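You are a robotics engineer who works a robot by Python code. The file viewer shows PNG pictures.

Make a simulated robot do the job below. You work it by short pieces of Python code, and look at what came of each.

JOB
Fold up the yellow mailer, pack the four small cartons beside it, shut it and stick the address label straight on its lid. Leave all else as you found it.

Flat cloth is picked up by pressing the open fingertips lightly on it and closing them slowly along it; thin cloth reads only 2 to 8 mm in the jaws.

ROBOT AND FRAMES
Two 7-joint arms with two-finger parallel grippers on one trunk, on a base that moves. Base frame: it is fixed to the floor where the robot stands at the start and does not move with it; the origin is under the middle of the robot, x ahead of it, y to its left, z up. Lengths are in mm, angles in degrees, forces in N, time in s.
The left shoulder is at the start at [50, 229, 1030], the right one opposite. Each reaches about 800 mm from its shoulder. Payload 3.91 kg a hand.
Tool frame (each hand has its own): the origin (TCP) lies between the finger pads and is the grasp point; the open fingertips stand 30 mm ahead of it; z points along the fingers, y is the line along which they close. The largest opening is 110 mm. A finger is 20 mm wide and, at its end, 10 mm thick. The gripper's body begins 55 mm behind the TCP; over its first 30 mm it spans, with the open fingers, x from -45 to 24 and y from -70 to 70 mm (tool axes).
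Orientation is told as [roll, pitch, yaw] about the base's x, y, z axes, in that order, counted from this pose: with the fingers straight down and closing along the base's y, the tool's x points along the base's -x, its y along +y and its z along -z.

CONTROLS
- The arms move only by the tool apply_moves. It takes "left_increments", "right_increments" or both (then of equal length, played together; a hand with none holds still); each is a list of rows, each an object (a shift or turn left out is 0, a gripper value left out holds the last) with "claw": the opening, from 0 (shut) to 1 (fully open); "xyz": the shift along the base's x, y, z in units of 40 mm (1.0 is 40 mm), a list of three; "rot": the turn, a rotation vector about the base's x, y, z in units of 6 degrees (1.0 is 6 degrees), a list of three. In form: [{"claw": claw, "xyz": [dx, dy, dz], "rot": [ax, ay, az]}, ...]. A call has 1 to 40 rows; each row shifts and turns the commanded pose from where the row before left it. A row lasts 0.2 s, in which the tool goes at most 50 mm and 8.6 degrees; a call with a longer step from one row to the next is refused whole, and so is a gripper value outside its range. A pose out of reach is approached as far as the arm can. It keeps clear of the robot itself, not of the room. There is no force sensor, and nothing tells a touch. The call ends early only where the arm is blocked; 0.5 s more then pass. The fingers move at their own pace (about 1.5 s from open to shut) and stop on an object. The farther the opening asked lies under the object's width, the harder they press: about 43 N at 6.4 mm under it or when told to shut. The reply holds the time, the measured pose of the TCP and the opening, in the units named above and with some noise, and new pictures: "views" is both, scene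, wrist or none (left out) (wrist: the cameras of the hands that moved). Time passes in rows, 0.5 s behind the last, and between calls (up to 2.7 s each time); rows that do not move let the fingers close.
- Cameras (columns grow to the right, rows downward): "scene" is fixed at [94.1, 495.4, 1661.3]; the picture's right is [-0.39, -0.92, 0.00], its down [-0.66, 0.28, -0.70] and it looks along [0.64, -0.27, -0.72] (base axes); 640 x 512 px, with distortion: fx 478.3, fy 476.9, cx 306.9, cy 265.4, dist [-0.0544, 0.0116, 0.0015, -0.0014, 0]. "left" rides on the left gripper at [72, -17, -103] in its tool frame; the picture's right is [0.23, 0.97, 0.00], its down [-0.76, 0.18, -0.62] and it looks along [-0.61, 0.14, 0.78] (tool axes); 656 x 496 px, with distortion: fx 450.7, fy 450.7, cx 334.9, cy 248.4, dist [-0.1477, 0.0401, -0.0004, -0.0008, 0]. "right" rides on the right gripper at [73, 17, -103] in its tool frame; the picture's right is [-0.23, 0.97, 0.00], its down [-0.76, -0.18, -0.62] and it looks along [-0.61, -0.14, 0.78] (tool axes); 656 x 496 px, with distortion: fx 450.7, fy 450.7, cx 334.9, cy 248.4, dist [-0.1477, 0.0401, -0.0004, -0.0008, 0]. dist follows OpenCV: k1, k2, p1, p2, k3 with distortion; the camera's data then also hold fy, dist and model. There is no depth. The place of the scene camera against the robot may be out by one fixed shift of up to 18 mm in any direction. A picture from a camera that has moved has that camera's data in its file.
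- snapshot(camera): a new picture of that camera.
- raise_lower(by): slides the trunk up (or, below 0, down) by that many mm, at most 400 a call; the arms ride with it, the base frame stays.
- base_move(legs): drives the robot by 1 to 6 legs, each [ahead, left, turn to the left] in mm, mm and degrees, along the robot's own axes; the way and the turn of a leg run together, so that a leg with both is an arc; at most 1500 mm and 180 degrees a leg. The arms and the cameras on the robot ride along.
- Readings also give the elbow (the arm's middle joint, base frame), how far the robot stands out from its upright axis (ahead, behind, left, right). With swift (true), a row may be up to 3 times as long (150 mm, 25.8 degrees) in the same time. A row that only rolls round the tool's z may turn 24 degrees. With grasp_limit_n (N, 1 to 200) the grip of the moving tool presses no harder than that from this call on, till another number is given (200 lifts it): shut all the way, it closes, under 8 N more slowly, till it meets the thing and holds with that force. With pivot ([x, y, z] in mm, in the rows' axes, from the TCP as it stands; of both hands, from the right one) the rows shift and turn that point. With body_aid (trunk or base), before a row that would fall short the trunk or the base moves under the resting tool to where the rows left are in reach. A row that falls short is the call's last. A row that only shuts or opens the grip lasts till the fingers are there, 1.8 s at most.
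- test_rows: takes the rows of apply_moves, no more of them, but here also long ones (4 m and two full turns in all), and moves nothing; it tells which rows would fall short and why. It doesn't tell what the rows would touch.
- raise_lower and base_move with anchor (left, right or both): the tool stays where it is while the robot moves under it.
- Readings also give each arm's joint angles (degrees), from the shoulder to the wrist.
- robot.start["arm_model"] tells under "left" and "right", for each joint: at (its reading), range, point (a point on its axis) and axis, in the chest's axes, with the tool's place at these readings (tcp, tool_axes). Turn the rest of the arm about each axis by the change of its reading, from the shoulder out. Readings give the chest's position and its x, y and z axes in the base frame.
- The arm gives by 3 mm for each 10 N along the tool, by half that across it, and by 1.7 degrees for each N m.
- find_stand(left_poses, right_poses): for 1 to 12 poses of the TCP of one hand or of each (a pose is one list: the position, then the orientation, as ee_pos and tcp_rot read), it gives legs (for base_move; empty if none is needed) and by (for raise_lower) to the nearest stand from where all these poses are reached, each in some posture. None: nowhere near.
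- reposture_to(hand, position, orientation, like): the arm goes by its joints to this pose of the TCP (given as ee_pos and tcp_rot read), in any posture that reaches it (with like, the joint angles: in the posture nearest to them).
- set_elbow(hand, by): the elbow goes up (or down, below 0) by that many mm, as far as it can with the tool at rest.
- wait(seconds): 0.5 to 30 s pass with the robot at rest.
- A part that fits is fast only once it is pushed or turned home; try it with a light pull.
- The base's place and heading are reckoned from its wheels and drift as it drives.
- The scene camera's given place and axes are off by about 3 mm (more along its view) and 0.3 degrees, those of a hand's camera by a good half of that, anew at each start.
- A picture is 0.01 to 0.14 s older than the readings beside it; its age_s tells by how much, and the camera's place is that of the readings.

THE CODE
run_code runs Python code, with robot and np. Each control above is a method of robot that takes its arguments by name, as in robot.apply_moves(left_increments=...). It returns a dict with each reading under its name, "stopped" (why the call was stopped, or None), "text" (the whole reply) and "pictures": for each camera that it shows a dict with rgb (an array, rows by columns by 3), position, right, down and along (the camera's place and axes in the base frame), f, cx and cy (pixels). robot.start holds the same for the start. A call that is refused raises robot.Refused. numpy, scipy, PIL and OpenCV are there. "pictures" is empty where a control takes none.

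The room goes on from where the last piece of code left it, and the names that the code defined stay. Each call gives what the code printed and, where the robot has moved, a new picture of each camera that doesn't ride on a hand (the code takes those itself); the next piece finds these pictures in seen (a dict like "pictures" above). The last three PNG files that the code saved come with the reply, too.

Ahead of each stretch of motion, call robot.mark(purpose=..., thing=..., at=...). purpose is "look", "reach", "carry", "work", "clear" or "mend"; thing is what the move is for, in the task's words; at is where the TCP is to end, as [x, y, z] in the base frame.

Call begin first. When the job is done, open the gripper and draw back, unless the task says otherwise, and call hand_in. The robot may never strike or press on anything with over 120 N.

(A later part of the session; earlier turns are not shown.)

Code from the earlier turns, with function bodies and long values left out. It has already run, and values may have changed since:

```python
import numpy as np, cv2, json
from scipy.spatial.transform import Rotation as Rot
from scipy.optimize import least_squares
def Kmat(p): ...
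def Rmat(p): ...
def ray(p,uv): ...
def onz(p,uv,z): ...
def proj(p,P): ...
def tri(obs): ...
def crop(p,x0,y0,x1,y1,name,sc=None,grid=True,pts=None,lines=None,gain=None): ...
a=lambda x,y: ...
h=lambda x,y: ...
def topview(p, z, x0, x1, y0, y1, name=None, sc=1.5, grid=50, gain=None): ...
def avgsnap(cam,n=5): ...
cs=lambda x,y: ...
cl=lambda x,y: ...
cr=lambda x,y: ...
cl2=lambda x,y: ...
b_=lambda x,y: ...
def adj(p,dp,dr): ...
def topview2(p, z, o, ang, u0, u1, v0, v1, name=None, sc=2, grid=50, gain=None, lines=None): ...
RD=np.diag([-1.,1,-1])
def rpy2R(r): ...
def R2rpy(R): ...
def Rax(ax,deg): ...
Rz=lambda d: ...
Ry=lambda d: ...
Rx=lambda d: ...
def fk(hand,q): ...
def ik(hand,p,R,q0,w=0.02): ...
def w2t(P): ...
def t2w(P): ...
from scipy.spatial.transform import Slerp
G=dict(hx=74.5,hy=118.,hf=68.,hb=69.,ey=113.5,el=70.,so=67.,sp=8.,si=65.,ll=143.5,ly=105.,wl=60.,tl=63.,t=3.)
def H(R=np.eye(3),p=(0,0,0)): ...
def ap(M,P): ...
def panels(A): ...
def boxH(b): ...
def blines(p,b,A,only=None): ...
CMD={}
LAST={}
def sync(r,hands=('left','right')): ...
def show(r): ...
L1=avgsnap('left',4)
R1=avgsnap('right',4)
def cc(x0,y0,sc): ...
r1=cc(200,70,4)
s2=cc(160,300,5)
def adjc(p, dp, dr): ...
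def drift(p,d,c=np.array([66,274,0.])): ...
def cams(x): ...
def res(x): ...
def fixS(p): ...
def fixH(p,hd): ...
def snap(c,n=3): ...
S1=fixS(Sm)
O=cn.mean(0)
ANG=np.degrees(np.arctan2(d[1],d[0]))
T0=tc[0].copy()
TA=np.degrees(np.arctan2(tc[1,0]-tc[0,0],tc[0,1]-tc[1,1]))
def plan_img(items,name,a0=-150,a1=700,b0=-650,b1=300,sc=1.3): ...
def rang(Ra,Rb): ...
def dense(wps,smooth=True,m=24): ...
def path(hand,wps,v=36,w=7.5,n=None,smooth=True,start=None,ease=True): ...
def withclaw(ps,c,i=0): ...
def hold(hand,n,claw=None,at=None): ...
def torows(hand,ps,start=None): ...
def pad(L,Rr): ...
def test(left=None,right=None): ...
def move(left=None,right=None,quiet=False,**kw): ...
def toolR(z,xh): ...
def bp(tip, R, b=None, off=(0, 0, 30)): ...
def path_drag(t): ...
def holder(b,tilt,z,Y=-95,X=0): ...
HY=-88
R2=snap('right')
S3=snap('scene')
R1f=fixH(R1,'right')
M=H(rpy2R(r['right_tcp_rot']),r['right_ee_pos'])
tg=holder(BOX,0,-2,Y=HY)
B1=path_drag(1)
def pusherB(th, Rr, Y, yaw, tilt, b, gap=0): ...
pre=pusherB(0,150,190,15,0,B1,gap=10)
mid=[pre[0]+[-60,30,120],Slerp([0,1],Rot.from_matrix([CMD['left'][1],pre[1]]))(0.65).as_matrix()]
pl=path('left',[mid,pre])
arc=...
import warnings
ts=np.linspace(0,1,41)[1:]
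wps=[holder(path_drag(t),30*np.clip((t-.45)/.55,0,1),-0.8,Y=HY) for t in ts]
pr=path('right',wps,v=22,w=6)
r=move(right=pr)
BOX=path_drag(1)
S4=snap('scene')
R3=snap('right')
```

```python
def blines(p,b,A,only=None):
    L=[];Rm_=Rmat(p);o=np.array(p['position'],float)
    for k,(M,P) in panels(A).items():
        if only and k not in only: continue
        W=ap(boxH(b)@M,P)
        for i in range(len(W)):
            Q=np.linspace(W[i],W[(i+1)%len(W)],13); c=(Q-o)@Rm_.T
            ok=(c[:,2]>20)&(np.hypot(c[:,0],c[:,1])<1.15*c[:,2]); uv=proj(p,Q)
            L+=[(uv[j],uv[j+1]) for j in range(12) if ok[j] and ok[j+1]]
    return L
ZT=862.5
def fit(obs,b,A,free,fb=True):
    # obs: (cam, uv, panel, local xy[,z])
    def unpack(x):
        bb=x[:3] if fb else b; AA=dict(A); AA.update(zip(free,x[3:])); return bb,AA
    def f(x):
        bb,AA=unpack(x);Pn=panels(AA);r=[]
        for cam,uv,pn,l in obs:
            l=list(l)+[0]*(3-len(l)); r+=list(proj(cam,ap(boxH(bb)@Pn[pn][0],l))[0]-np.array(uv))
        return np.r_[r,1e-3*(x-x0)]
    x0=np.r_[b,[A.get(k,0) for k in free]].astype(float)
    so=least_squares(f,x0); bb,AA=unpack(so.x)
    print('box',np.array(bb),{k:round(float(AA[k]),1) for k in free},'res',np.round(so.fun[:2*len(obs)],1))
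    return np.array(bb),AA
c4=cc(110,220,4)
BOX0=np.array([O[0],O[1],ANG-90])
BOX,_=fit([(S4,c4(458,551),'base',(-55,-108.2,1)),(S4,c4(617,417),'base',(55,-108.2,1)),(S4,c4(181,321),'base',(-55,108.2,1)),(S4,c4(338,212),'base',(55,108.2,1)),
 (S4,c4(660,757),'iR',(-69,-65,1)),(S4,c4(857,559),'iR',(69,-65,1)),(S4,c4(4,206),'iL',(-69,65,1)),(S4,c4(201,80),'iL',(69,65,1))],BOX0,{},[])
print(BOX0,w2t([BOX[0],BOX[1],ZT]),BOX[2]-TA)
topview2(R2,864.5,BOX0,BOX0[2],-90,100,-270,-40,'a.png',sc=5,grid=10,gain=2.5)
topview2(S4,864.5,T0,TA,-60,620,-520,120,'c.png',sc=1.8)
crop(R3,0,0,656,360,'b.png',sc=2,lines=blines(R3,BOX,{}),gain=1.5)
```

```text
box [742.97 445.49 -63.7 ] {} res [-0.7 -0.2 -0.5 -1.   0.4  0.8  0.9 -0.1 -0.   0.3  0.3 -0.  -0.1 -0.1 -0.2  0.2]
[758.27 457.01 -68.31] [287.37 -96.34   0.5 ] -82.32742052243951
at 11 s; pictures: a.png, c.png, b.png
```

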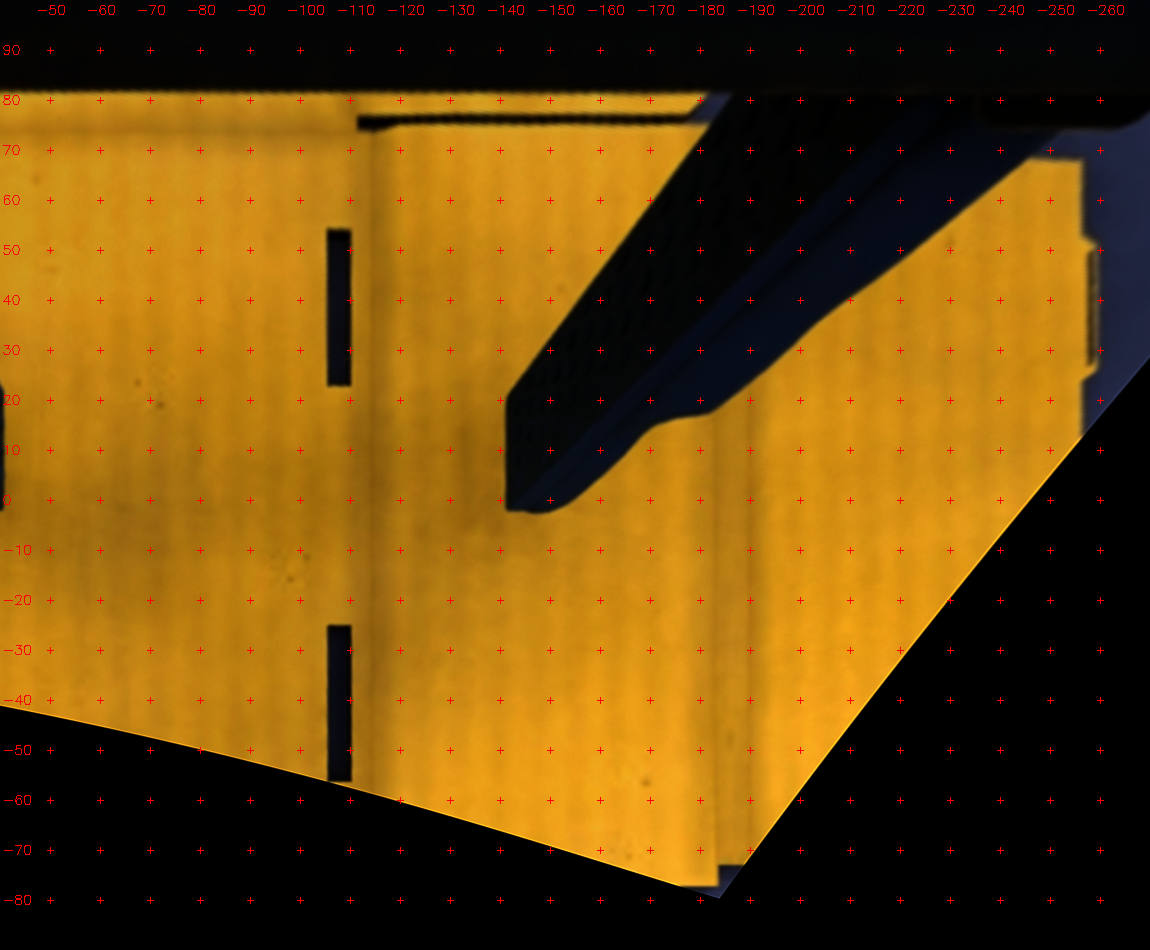

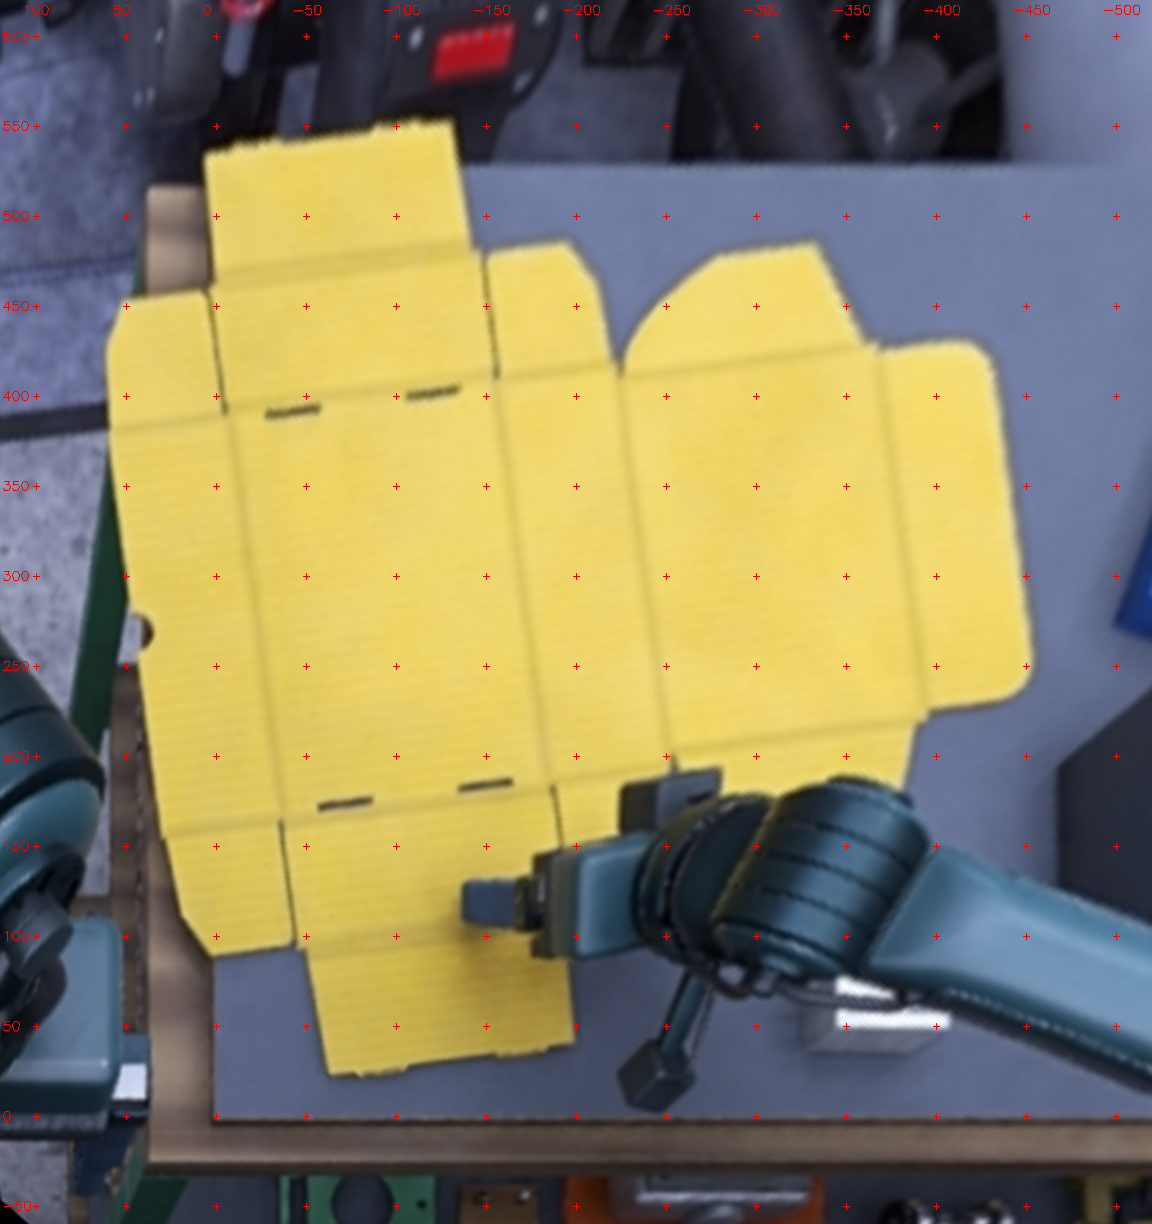

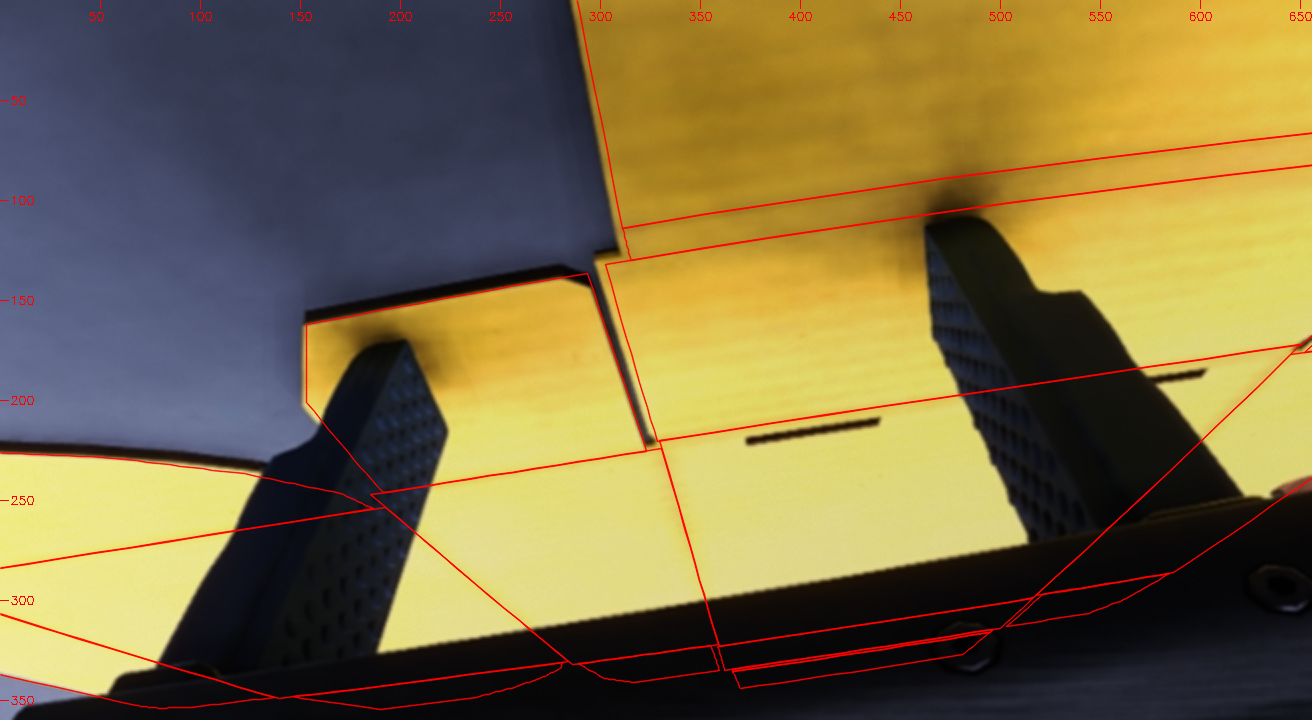

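```python
G.update(hy=115.5,ey=112.,so=68.,sp=7.,si=66.,el=71.5,t=2.6); ZT=862.; T0[2]=ZT
# finger profile from the hand camera (face x=+10)
Mt=H(rpy2R([0,0.2,-68.3]),[676.4,423.4,915.])
def ontool(p,M,uv,xp):
    Mi=np.linalg.inv(M); o=ap(Mi,p['position']); d=ray(p,uv)@Mi[:3,:3].T
    return o+d*((xp-o[0])/d[:,0:1])
print(ontool(R2,Mt,[h(*q) for q in [(925,226),(965,216),(995,222),(1038,291),(1082,292),(1135,362),(1200,440),(1244,494)]],10))
print(ontool(R2,Mt,[h(*q) for q in [(407,340),(372,344),(352,358),(315,437),(272,458),(225,545),(160,665)]],10))
def CH(): 
    return H(np.array(LAST['chest axes']).T,LAST['chest position'])
def iktrack(hand,ps,q0,step=1,verbose=True):
    Ci=np.linalg.inv(CH()); q=np.array(q0,float); out=[]
    for i,pz in enumerate(ps):
        q,e=ik(hand,ap(Ci,pz[0]),Ci[:3,:3]@pz[1],q); out.append((q,e))
        if verbose and (i%step==0 or i==len(ps)-1): print(i,np.round(q),round(e,1),'elb',np.round(fk(hand,q)[2][3]))
    return out
def frontR(th,yaw,cam):
    # fingers in the front wall's plane, pointing at its crease; cam=+1: camera on the +Y side
    return Ry(th)@Rz(yaw)@toolR([1,0,0],[0,cam,0])
def frontP(b,th,r=42,Y=28,yaw=20,cam=1,dn=0):
    tip=np.array([-G['hx'],Y,1.3])+Ry(th)@np.array([-r,0,dn])
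    return bp(tip,frontR(th,yaw,cam),b)
BS=BOX.copy()
def path_drag(t):
    c0=w2t([BS[0],BS[1],ZT])[:2]; c1=np.array([110.,-100.]); a0=BS[2]-TA; a1=13.
    e=lambda u:(lambda v:v*v*(3-2*v))(np.clip(u,0,1))
    ang=a0+(a1-a0)*e(t/0.9); c=c0+(c1-c0)*e((t-0.2)/0.8)
    w=t2w([c[0],c[1],0]); return np.array([w[0],w[1],ang+TA])
for cam in (1,-1):
    ps=[frontP(BS,0,r=110,cam=cam,dn=6),frontP(BS,20,cam=cam)]+[frontP(path_drag(t),20+80*t,cam=cam) for t in np.linspace(0,1,16)]+[frontP(path_drag(1),115,cam=cam)]
    for q0 in ([60,30,0,50,0,60,0],[60,30,60,50,-90,60,0],[60,30,60,50,90,-60,0],[90,40,100,50,-90,-60,0]):
        print('cam',cam,q0); iktrack('left',ps,q0,step=4)
```

```text
[[ 10.    44.88  34.03]
 [ 10.    51.72  34.84]
 [ 10.    55.37  30.4 ]
 [ 10.    54.12   6.03]
 [ 10.    59.39   3.53]
 [ 10.    59.   -14.99]
 [ 10.    59.4  -31.24]
 [ 10.    59.64 -40.45]]
[[ 10.   -45.25  33.89]
 [ 10.   -52.61  35.75]
 [ 10.   -55.44  31.98]
 [ 10.   -54.25   7.22]
 [ 10.   -60.62   3.81]
 [ 10.   -60.31 -16.35]
 [ 10.   -60.36 -37.87]]
cam 1 [60, 30, 0, 50, 0, 60, 0]
0 [ 58.  26. -43.  44. -40.  55.  -2.] 0.0 elb [ 299.  351. -140.]
4 [ 77.  29. -74.  65. -74.  38.  44.] 0.0 elb [324. 364. -56.]
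8 [  92.   24.  -87.   92. -125.   71.  128.] 0.0 elb [342. 335.  10.]
12 [  96.   -4.  -85.   73. -107.  111.  162.] 0.0 elb [356. 190.  35.]
16 [106. -11. -99.  55. -70. 110. 168.] 0.0 elb [340. 148.  78.]
18 [ 108.  -21. -129.   30.  -33.  113.  143.] 8.3 elb [324. 103.  75.]
cam 1 [60, 30, 60, 50, -90, 60, 0]
0 [  53.    1.   24.   44. -110.   80.    5.] 0.0 elb [ 310.  243. -170.]
4 [  54.   -5.    5.   65. -139.   78.   30.] 0.0 elb [ 312.  206. -166.]
8 [  56.    4.  -36.   92. -162.   96.   95.] 0.0 elb [ 316.  239. -161.]
12 [  94.   -4.  -82.   73. -110.  113.  162.] 0.0 elb [357. 189.  26.]
16 [106. -11. -99.  55. -70. 110. 168.] 0.0 elb [340. 148.  78.]
18 [ 108.  -21. -129.   30.  -33.  113.  143.] 8.3 elb [324. 103.  75.]
cam 1 [60, 30, 60, 50, 90, -60, 0]
0 [  50.    9.    3.   48.   90.  -70. -170.] 5.7 elb [ 297.  280. -181.]
4 [  55.    8.  -16.   65.   59.  -68. -141.] 0.0 elb [ 314.  268. -159.]
8 [ 54.   1. -32.  92.  14. -97. -88.] 0.0 elb [ 310.  224. -169.]
12 [  94.   -4.  -82.   73.   70. -113.  -18.] 0.0 elb [357. 189.  26.]
16 [ 102.  -11.  -93.   55.  104. -113.  -11.] 0.0 elb [344. 150.  63.]
18 [ 108.  -21. -129.   30.  147. -113.  -37.] 8.3 elb [324. 103.  75.]
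cam 1 [90, 40, 100, 50, -90, -60, 0]
0 [ 92.  -3. 145.  44. -46. -89. 146.] 0.0 elb [361. 226.  -8.]
4 [111. -21. 145.  65. -64. -65. 148.] 0.3 elb [330. 129.  91.]
8 [118. -21. 145.  68. -84. -64. 170.] 144.8 elb [316. 129. 125.]
12 [130. -21. 145. 100. -85. -74. 170.] 309.3 elb [285. 129. 177.]
16 [136. -21. 145. 122. -89. -78. 170.] 360.3 elb [264. 129. 202.]
18 [130. -21. 145. 111. -96. -81. 170.] 372.9 elb [285. 129. 177.]
cam -1 [60, 30, 0, 50, 0, 60, 0]
0 [ 68.  31. -75.  44.  -6.  51. 166.] 0.0 elb [307. 372. -99.]
4 [ 108.   21. -137.   65.   22.   23.  170.] 0.0 elb [333. 329.  78.]
8 [ 121.   15. -126.   92.   76.  -44.  142.] 0.0 elb [317. 296. 144.]
12 [ 122.   -9. -118.   73.  108.  -85.  162.] 0.0 elb [314. 165. 151.]
16 [ 114.  -14. -114.   55.  125. -102.  163.] 0.0 elb [324. 137. 114.]
18 [ 108.  -21. -129.   30.  147. -113.  143.] 8.3 elb [324. 103.  75.]
cam -1 [60, 30, 60, 50, -90, 60, 0]
0 [  50.    9.    3.   48.  -90.   70. -170.] 5.7 elb [ 297.  280. -181.]
4 [  55.    8.  -16.   65. -121.   68. -141.] 0.0 elb [ 314.  268. -159.]
8 [  56.    4.  -36.   92. -162.   96.  -85.] 0.0 elb [ 316.  239. -161.]
12 [  94.   -4.  -82.   73. -110.  113.  -18.] 0.0 elb [357. 189.  26.]
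16 [102. -11. -93.  55. -76. 113. -11.] 0.0 elb [344. 150.  63.]
18 [ 108.  -21. -129.   30.  -33.  113.  -37.] 8.3 elb [324. 103.  75.]
cam -1 [60, 30, 60, 50, 90, -60, 0]
0 [ 53.   1.  24.  44.  70. -80.   5.] 0.0 elb [ 310.  243. -170.]
4 [ 54.  -5.   5.  65.  41. -78.  30.] 0.0 elb [ 312.  206. -166.]
8 [ 47. -15. -15.  92.  -6. -99.  73.] 0.0 elb [ 280.  143. -190.]
12 [  52.  -21.  -34.   80.  -14. -113.  118.] 85.9 elb [ 284.  107. -164.]
16 [ 106.  -11.  -99.   55.  110. -110.  168.] 0.0 elb [340. 149.  78.]
18 [ 108.  -21. -129.   30.  147. -113.  143.] 8.3 elb [324. 103.  75.]
cam -1 [90, 40, 100, 50, -90, -60, 0]
0 [ 92.  -3. 145.  44. -46. -89. -34.] 0.0 elb [361. 226.  -8.]
4 [111. -21. 145.  65. -64. -65. -32.] 0.3 elb [330. 129.  91.]
8 [ 100.  -21.  145.    4. -146.  -78.   74.] 120.6 elb [342. 129.  33.]
12 [ 102.  -21.  145.    4. -141. -107.  111.] 155.7 elb [340. 129.  46.]
16 [  99.  -21.  145.    4. -131. -113.  128.] 147.6 elb [342. 129.  31.]
18 [  96.  -21.  145.    4. -126. -113.  127.] 116.3 elb [344. 129.  15.]
at 11 s; pictures: none, as the robot has not moved
```

```python
def scoop(b,r,Z,th=14,Y=26,yaw=18,op=26):
    R=frontR(th,yaw,-1); sgn=-np.sign(R[2,1])   # which tool y is down
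    return bp([-G['hx']-r,Y-(r-42)*np.tan(np.radians(yaw)),Z],R,b,off=(0,sgn*op/2,30))
FP=lambda b,th,**k: frontP(b,th,**{**dict(Y=26,yaw=18,cam=-1),**k})
pre=scoop(BS,120,12)
ps=[pre,scoop(BS,95,-5),scoop(BS,62,-4),scoop(BS,42,4),FP(BS,22)]+[FP(path_drag(t),22+58*t) for t in np.linspace(0,1,16)]+[FP(path_drag(1),100)]
out=iktrack('left',ps,[52,9,-3,52,-100,68,-160],step=2)
qA=np.array(LAST['left_joint angles']);qB=out[0][0]
for u in np.linspace(0,1,11):
    p_,R_,pts=fk('left',qA+(qB-qA)*u); print(round(u,1),w2t(ap(CH(),p_)),R_[:,2],'elb',w2t(ap(CH(),pts[3])))
print(w2t(pre[0]))
```

```text
0 [  49.   14.   -3.   61.  -99.   75. -158.] 0.0 elb [ 291.  302. -181.]
2 [  54.    8.   -6.   51. -101.   69. -163.] 0.0 elb [ 309.  268. -167.]
4 [  59.    7.  -11.   50. -108.   69. -158.] 0.0 elb [ 323.  262. -144.]
6 [  58.    7.  -13.   54. -112.   69. -153.] 0.0 elb [ 322.  265. -146.]
8 [  53.    9.  -18.   73. -128.   70. -130.] 0.0 elb [ 307.  270. -170.]
10 [  49.    6.  -25.   92. -154.   81. -101.] 0.0 elb [ 294.  253. -191.]
12 [  58.    7.  -46.  100. -162.  101.  -64.] 0.0 elb [ 319.  255. -153.]
14 [  81.    4.  -73.   93. -137.  113.  -23.] 0.0 elb [358. 232. -42.]
16 [  96.   -5.  -86.   82. -110.  113.   -0.] 0.0 elb [356. 185.  34.]
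18 [100.  -8. -88.  76. -96. 113.   7.] 0.0 elb [349. 165.  53.]
20 [100.  -8. -87.  72. -90. 113.   4.] 0.0 elb [350. 167.  54.]
21 [102. -11. -93.  51. -73. 113. -15.] 0.0 elb [345. 151.  60.]
0.0 [-121.22  159.85  287.74] [-0. -0. -1.] elb [-309.18  383.37  405.  ]
0.1 [-90.71 224.1  315.47] [ 0.19 -0.21 -0.96] elb [-334.68  431.56  360.24]
0.2 [-66.7  296.55 324.66] [ 0.36 -0.36 -0.86] elb [-350.27  467.95  303.75]
0.3 [-44.   366.82 310.4 ] [ 0.5  -0.47 -0.73] elb [-353.36  490.67  240.03]
0.4 [-16.58 423.32 273.09] [ 0.6  -0.54 -0.59] elb [-342.82  498.54  174.31]
0.5 [ 20.14 455.31 218.54] [ 0.66 -0.59 -0.47] elb [-319.16  491.1   111.96]
0.6 [ 67.36 454.79 156.57] [ 0.68 -0.63 -0.38] elb [-284.51  468.69   58.01]
0.7 [121.98 417.89  98.6 ] [ 0.66 -0.69 -0.31] elb [-242.37  432.37   16.57]
0.8 [176.93 345.52  54.83] [ 0.61 -0.75 -0.26] elb [-197.26  383.93   -9.54]
0.9 [222.7  243.11  31.89] [ 0.53 -0.81 -0.23] elb [-154.27  325.77  -19.1 ]
1.0 [249.6  119.59  31.52] [ 0.43 -0.87 -0.23] elb [-118.49  260.79  -12.62]
[249.59 119.59  31.52]
at 11 s; pictures: none, as the robot has not moved
```

```python
L1f=fixH(L1,'left')
for uv in [(570,226),(575,225),(655,130),(655,170),(600,275),(620,320)]:
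    print(uv,[np.round(w2t(onz(L1f,[uv],z)[0])) for z in (0,200,500,860)])
crop(L1,500,100,656,340,'a.png',sc=4)
```

```text
(570, 226) [array([ 487., 1162., -862.]), array([ 378., 1000., -662.]), array([ 215.,  756., -362.]), array([ 19., 464.,  -2.])]
(575, 225) [array([ 479., 1179., -862.]), array([ 371., 1014., -662.]), array([ 210.,  766., -362.]), array([ 16., 469.,  -2.])]
(655, 130) [array([  83., 1248., -862.]), array([  38., 1071., -662.]), array([ -28.,  807., -362.]), array([-108.,  490.,   -2.])]
(655, 170) [array([ 207., 1340., -862.]), array([ 143., 1149., -662.]), array([  46.,  863., -362.]), array([-69., 520.,  -2.])]
(600, 275) [array([ 670., 1419., -862.]), array([ 532., 1216., -662.]), array([ 325.,  911., -362.]), array([ 76., 544.,  -2.])]
(620, 320) [array([ 884., 1679., -862.]), array([ 712., 1434., -662.]), array([ 454., 1066., -362.]), array([144., 626.,  -2.])]
at 11 s; pictures: a.png
```

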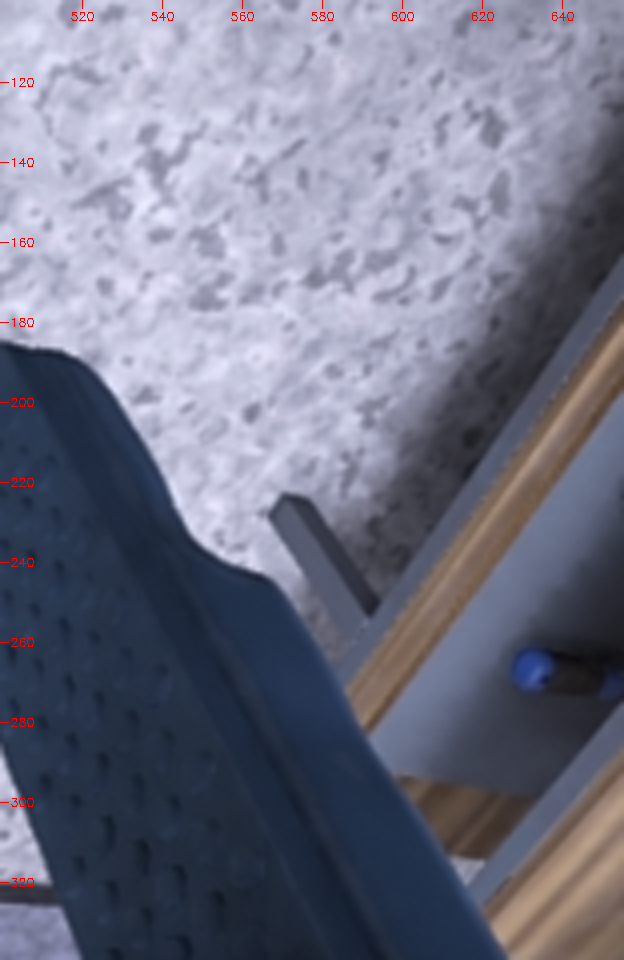

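```python
robot.mark(purpose='reach',thing='front wall of the mailer',at=[float(v) for v in pre[0]])
try:
    r=robot.reposture_to(hand='left',position=[float(v) for v in pre[0]],orientation=[float(v) for v in R2rpy(pre[1])],like=[float(v) for v in qB])
    CMD['left']=[pre[0].copy(),pre[1].copy()]; show(r)
except robot.Refused as e: print('refused',e)
```

```text
t 15.5 stopped None
left [637.8 637.3 894.7] [-76.8  -4.4  43.9] w 109.6 err [-0.38 -0.73  1.18] [-0.02 -0.18  0.09] q [  54.   29.  -32.   62.  -72.   59. -160.] elb [217. 718. 885.]
right [608.7 302.1 896. ] [  0.  -30.8  31.7] w 83.9 err [1.15 0.18 4.32] [ 0.42 -0.68  0.07] q [ 108.   43. -108.  109. -105.   63. -122.] elb [ 462.  -40. 1098.]
at 16 s; pictures: scene
```

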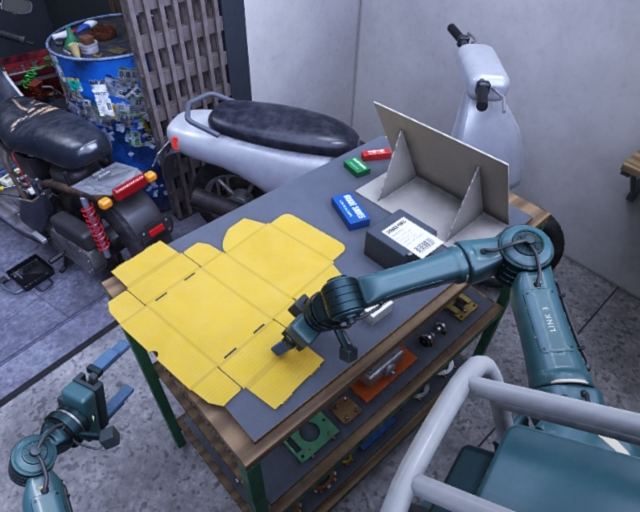

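```python
P0=scoop(BS,84,-4)
pl=withclaw(path('left',[P0],n=7),26)
ent=path('left',[scoop(BS,62,-4),scoop(BS,54,0),scoop(BS,42,4)],v=10,start=P0)+path('left',[FP(BS,22)],start=scoop(BS,42,4))
dr=path('left',[FP(path_drag(t),22+48*t) for t in np.linspace(0,1,31)[1:]],start=FP(BS,22),v=24,w=6)
fin=path('left',[FP(path_drag(1),th) for th in (80,90,100)],start=dr[-1])
wr=[t2w([120,-390,190]),Rz(TA+13)@Ry(-20)@RD]
pr=path('right',[[CMD['right'][0]+[0,0,40],CMD['right'][1]],wr],n=7)
test(left=[P0+[None]]+ent+dr+fin)
test(left=pl,right=pr)
```

```text
34 rows: left hand would fall short: row 23, 24, 25, 26, 27, 28, 30 (row 23: the arm would meet the other arm; short by 4.0 mm and 1.0 degrees; another posture of the arm reaches the last pose; with body_aid the robot looks for a place from which the rows are in reach)
7 rows: every row is in reach
at 16 s; pictures: scene
```

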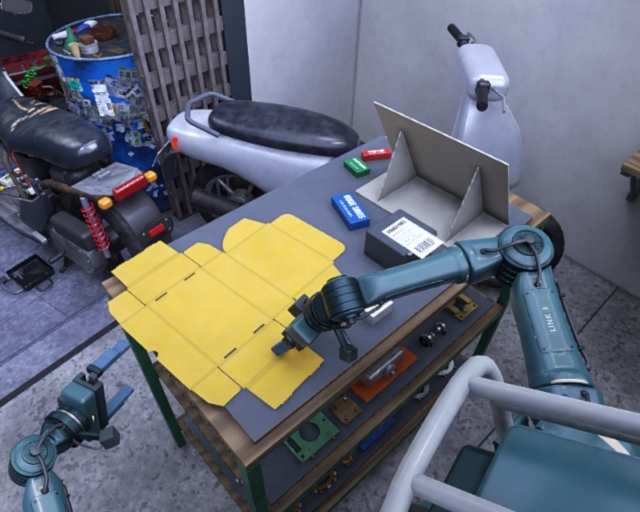

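```python
robot.mark(purpose='reach',thing='front wall of the mailer',at=[float(v) for v in P0[0]])
r=move(left=pl,right=pr)
test(left=ent+dr+fin)
L2=snap('left');S5=snap('scene')
def tline(p,P,Q,n=20):
    uv=proj(p,np.linspace(t2w(P),t2w(Q),n)); return [(uv[i],uv[i+1]) for i in range(n-1)]
crop(L2,0,0,656,360,'a.png',sc=2,lines=blines(L2,BOX,{},only=['f','efL'])+tline(L2,[230,37,-15],[520,37,-15])+tline(L2,[230,0,-15],[520,0,-15]))
crop(L2,0,0,656,360,'b.png',sc=2)
crop(S5,80,270,230,420,'c.png',sc=7,lines=blines(S5,BOX,{}))
```

```text
t 17.4 stopped None
left [665.4 613.  876.9] [-76.5  -4.4  43.7] w 26.1 err [ 0.78  2.06 -0.62] [ 0.19  0.03 -0.09] q [  56.   23.  -33.   56.  -73.   57. -162.] elb [243. 692. 885.]
right [ 678.7  112.1 1051.6] [  0.2 -19.8  31.6] w 83.9 err [ 0.51 -1.65 -0.4 ] [0.06 0.27 0.04] q [ 121.   57.  -98.   83.  -80.   91. -166.] elb [ 415. -110. 1123.]
33 rows: every row is in reach
at 17 s; pictures: scene, a.png, b.png, c.png
```

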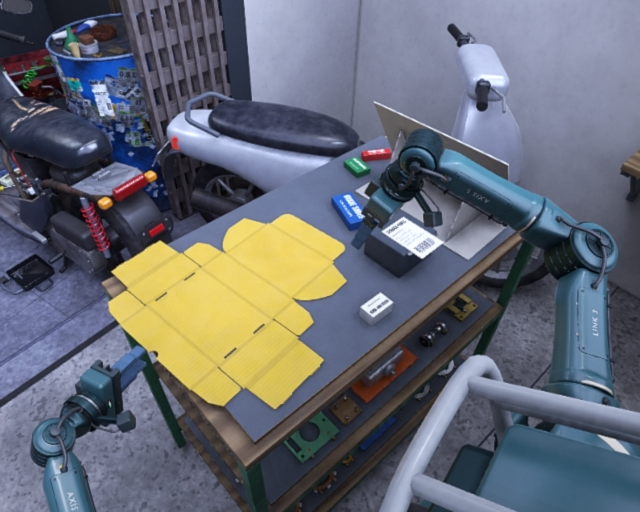

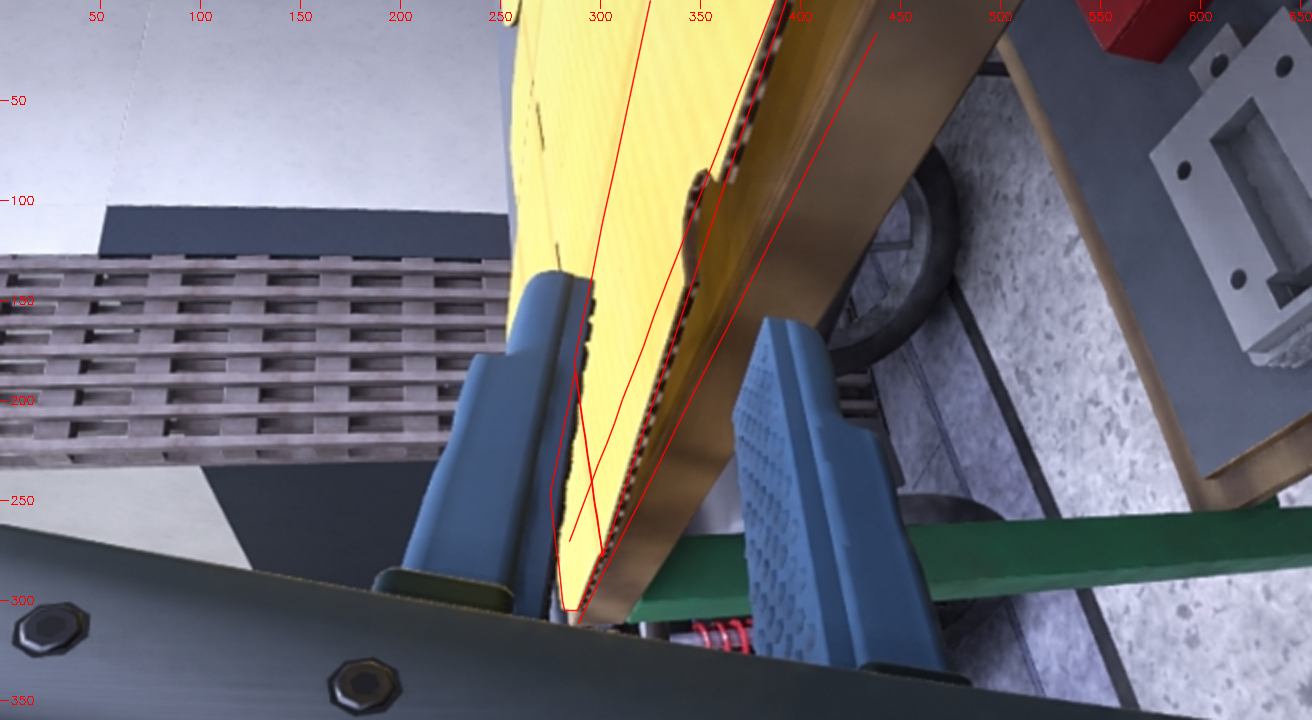

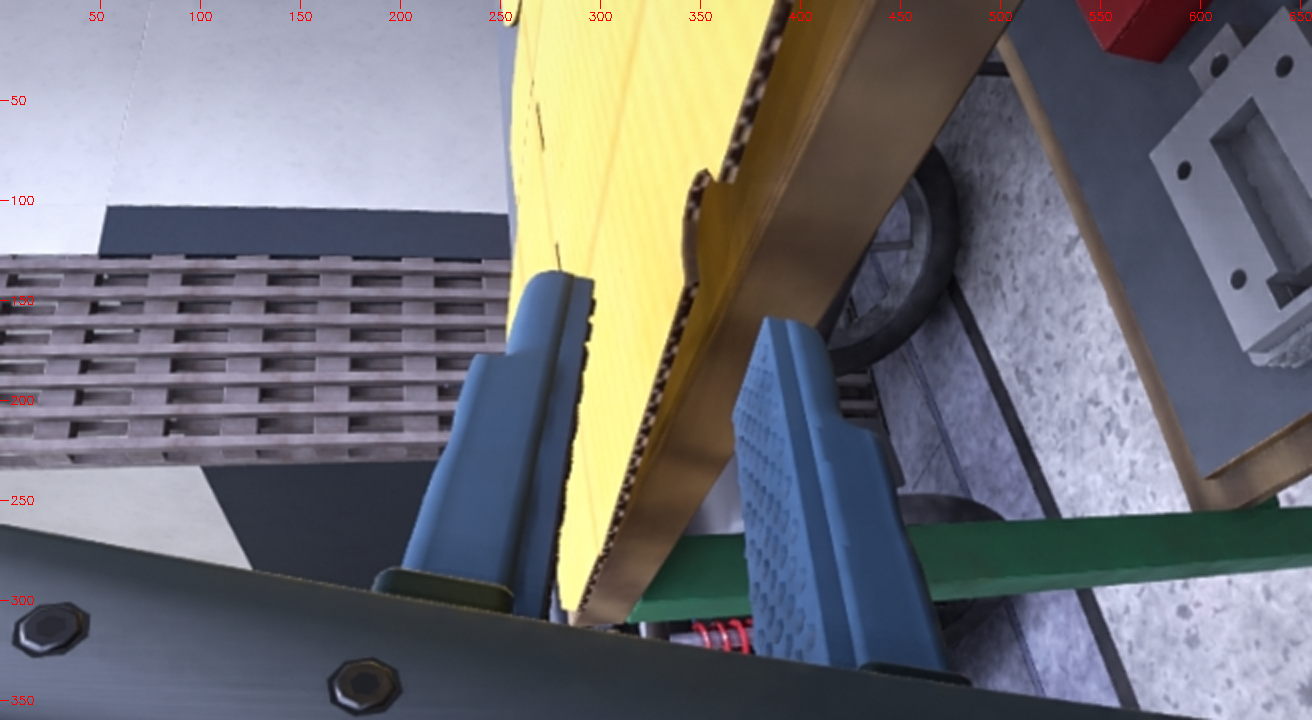

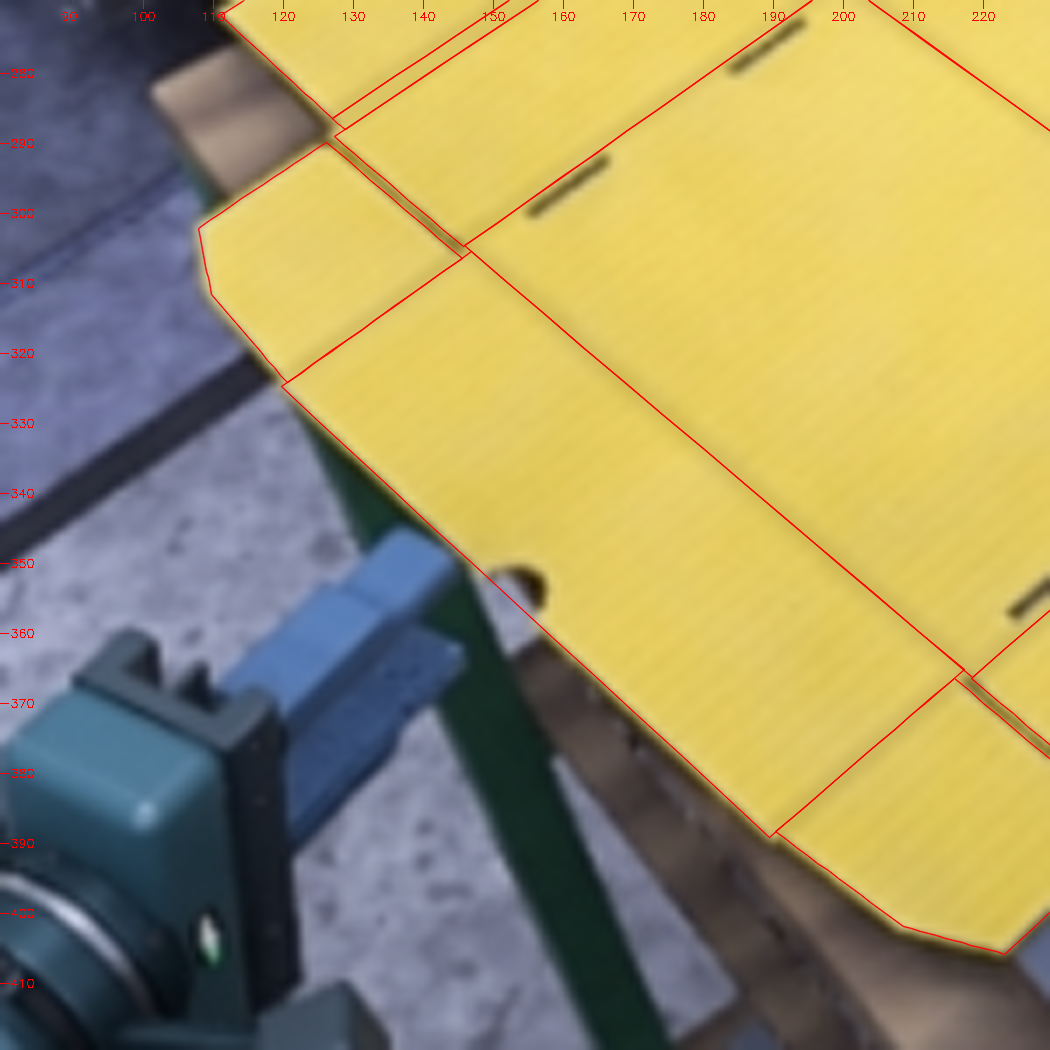

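```python
e1=path('left',[scoop(BS,62,-3.5),scoop(BS,54,0),scoop(BS,42,4)],v=11)
e2=withclaw(path('left',[FP(BS,21)],start=e1[-1],n=3),0)
robot.mark(purpose='reach',thing='front wall of the mailer',at=[float(v) for v in e2[-1][0]])
r=move(left=e1+e2+hold('left',1,at=e2[-1]))
L2=snap('left');S5=snap('scene')
crop(L2,0,0,656,360,'a.png',sc=2,lines=blines(L2,BOX,dict(f=21),only=['f','efL','base']))
crop(S5,90,190,370,440,'c.png',sc=4,lines=blines(S5,BOX,dict(f=21)))
```

```text
t 19.7 stopped None
left [695.6 579.4 889.2] [-70.9  -5.9  43.2] w 2.6 err [-0.17  0.68  0.62] [-1.01 -0.32 -0.08] q [  63.   18.  -39.   50.  -79.   56. -158.] elb [270. 673. 912.]
right [ 678.5  112.5 1051.5] [  0.1 -19.9  31.6] w 83.9 err [ 0.31 -1.25 -0.5 ] [0.03 0.13 0.  ] q [ 121.   57.  -98.   83.  -80.   90. -166.] elb [ 415. -110. 1123.]
at 20 s; pictures: scene, a.png, c.png
```

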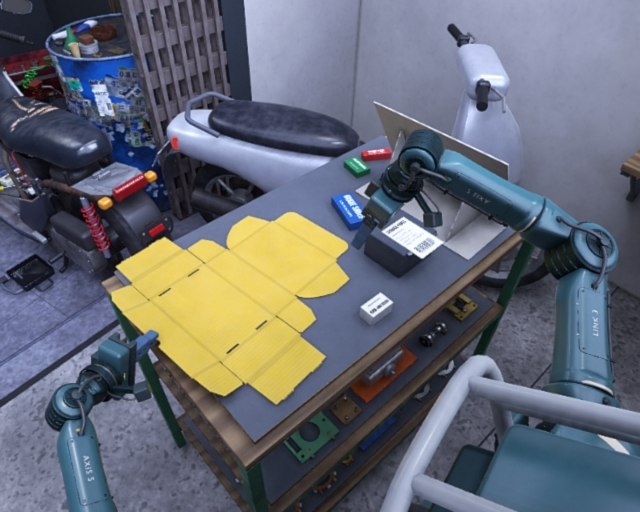

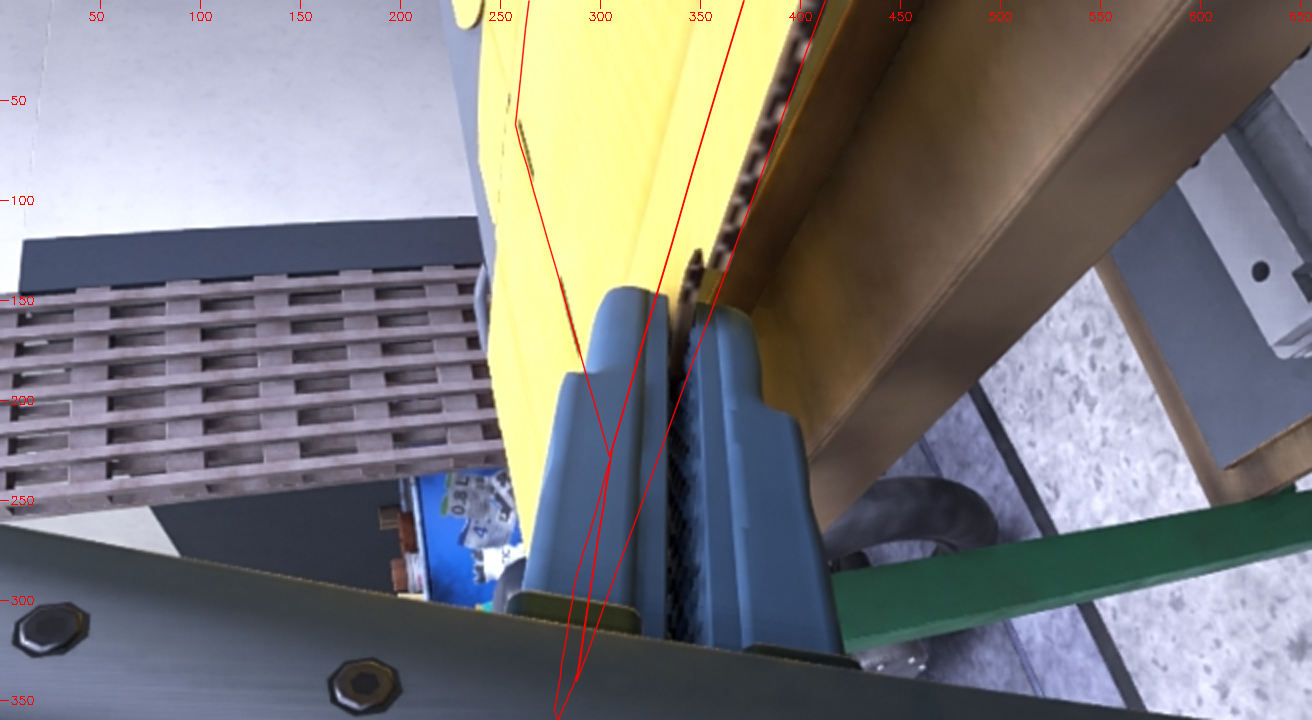

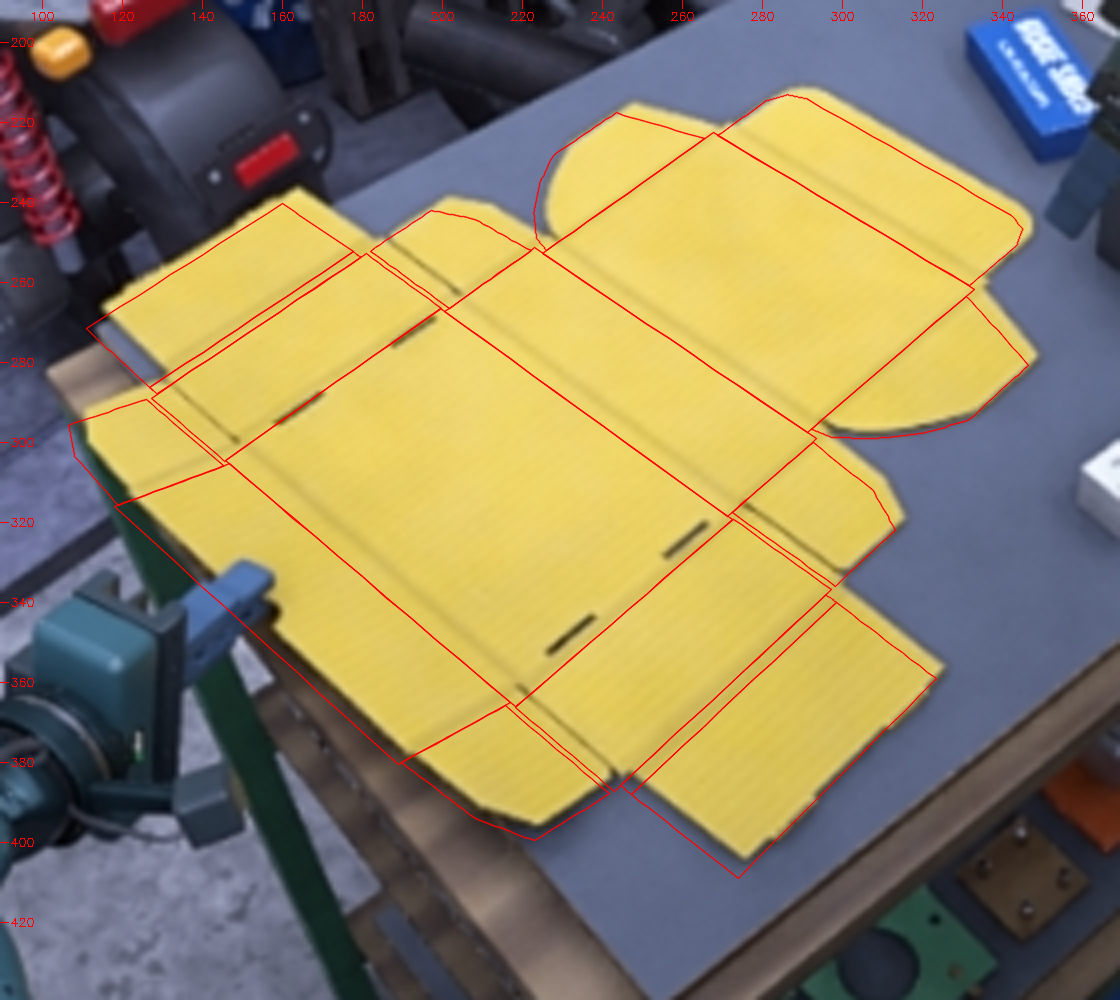

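```python
c5=cc(90,190,4)
BOX,AA=fit([(S5,c5(548,654),'base',(-55,-107.8,1.3)),(S5,c5(707,522),'base',(55,-107.8,1.3)),(S5,c5(275,424),'base',(-55,107.8,1.3)),(S5,c5(436,317),'base',(55,107.8,1.3)),
 (S5,c5(748,859),'iR',(-69,-66,1.3)),(S5,c5(945,666),'iR',(69,-66,1.3)),(S5,c5(102,306),'iL',(-69,66,1.3)),(S5,c5(299,186),'iL',(69,66,1.3)),(S5,c5(540,825),'efR',(-50,-71.5,1.3))],BOX,dict(f=20),['f'])
def meas(hd): return H(rpy2R(LAST[hd+'_tcp_rot']),LAST[hd+'_ee_pos'])
def inbox(hd,off=(0,0,30),b=None):
    M=np.linalg.inv(boxH(BOX if b is None else b))@meas(hd); return ap(M,off),M[:3,:3]
tp,Rb=inbox('left'); print(tp); print(np.round(Rb,3)); 
n=Rb[:,1]*np.sign(Rb[2,1]); th=np.degrees(np.arctan2(n[0],n[2])); print('th',th,'in wall',Ry(-th)@(tp-[-G['hx'],0,1.3]))
```

```text
box [750.43 436.32 -64.45] {'f': 16.0} res [-0.7 -0.3 -0.3 -0.8  1.   0.9  0.4  0.2 -0.9 -0.  -0.3 -0.5  0.5  0.9  0.2  0.5  0.5  0.1]
[-126.03   21.8    17.44]
[[ 0.3  -0.34  0.89]
 [-0.95 -0.01  0.32]
 [-0.1  -0.94 -0.33]]
th 19.954474798549008 in wall [-53.94  21.8   -2.42]
at 20 s; pictures: none, as the robot has not moved
```

```python
BS=BOX.copy()
def FP(b,th,up=1.5,**k):
    p=frontP(b,th,**{**dict(r=53,Y=22,yaw=18,cam=-1),**k}); p[0]=p[0]+[0,0,up]; return p
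thf=lambda t:22+48*t
d1=path('left',[FP(path_drag(t),thf(t)) for t in np.linspace(0,.5,16)],v=24,w=6)
d2=path('left',[FP(path_drag(t),thf(t)) for t in np.linspace(.5,1,16)[1:]],v=24,w=6,start=d1[-1])
test(left=d1+d2+path('left',[FP(path_drag(1),th) for th in (80,90,100)],start=d2[-1]))
robot.mark(purpose='work',thing='yellow mailer',at=[float(v) for v in d2[-1][0]])
r=move(left=d1)
BOX=path_drag(.5)
S5=snap('scene');L2=snap('left')
crop(S5,90,190,400,460,'c.png',sc=4,lines=blines(S5,BOX,dict(f=thf(.5))))
crop(L2,0,0,656,360,'a.png',sc=2,lines=blines(L2,BOX,dict(f=thf(.5)),only=['f','efL','base']))
```

```text
27 rows: every row is in reach
t 23.3 stopped None
left [567.  452.2 924. ] [-46.6 -13.1  94.3] w 2.8 err [-0.41  0.18  0.55] [ 0.34 -1.11 -0.25] q [  74.   16.  -69.  105. -149.   97.  -37.] elb [300. 665. 954.]
right [ 678.6  112.3 1051.3] [  0.1 -19.9  31.6] w 83.9 err [ 0.41 -1.45 -0.7 ] [0.03 0.13 0.  ] q [ 122.   57. -100.   83.  -79.   90. -166.] elb [ 413. -112. 1127.]
at 23 s; pictures: scene, c.png, a.png
```

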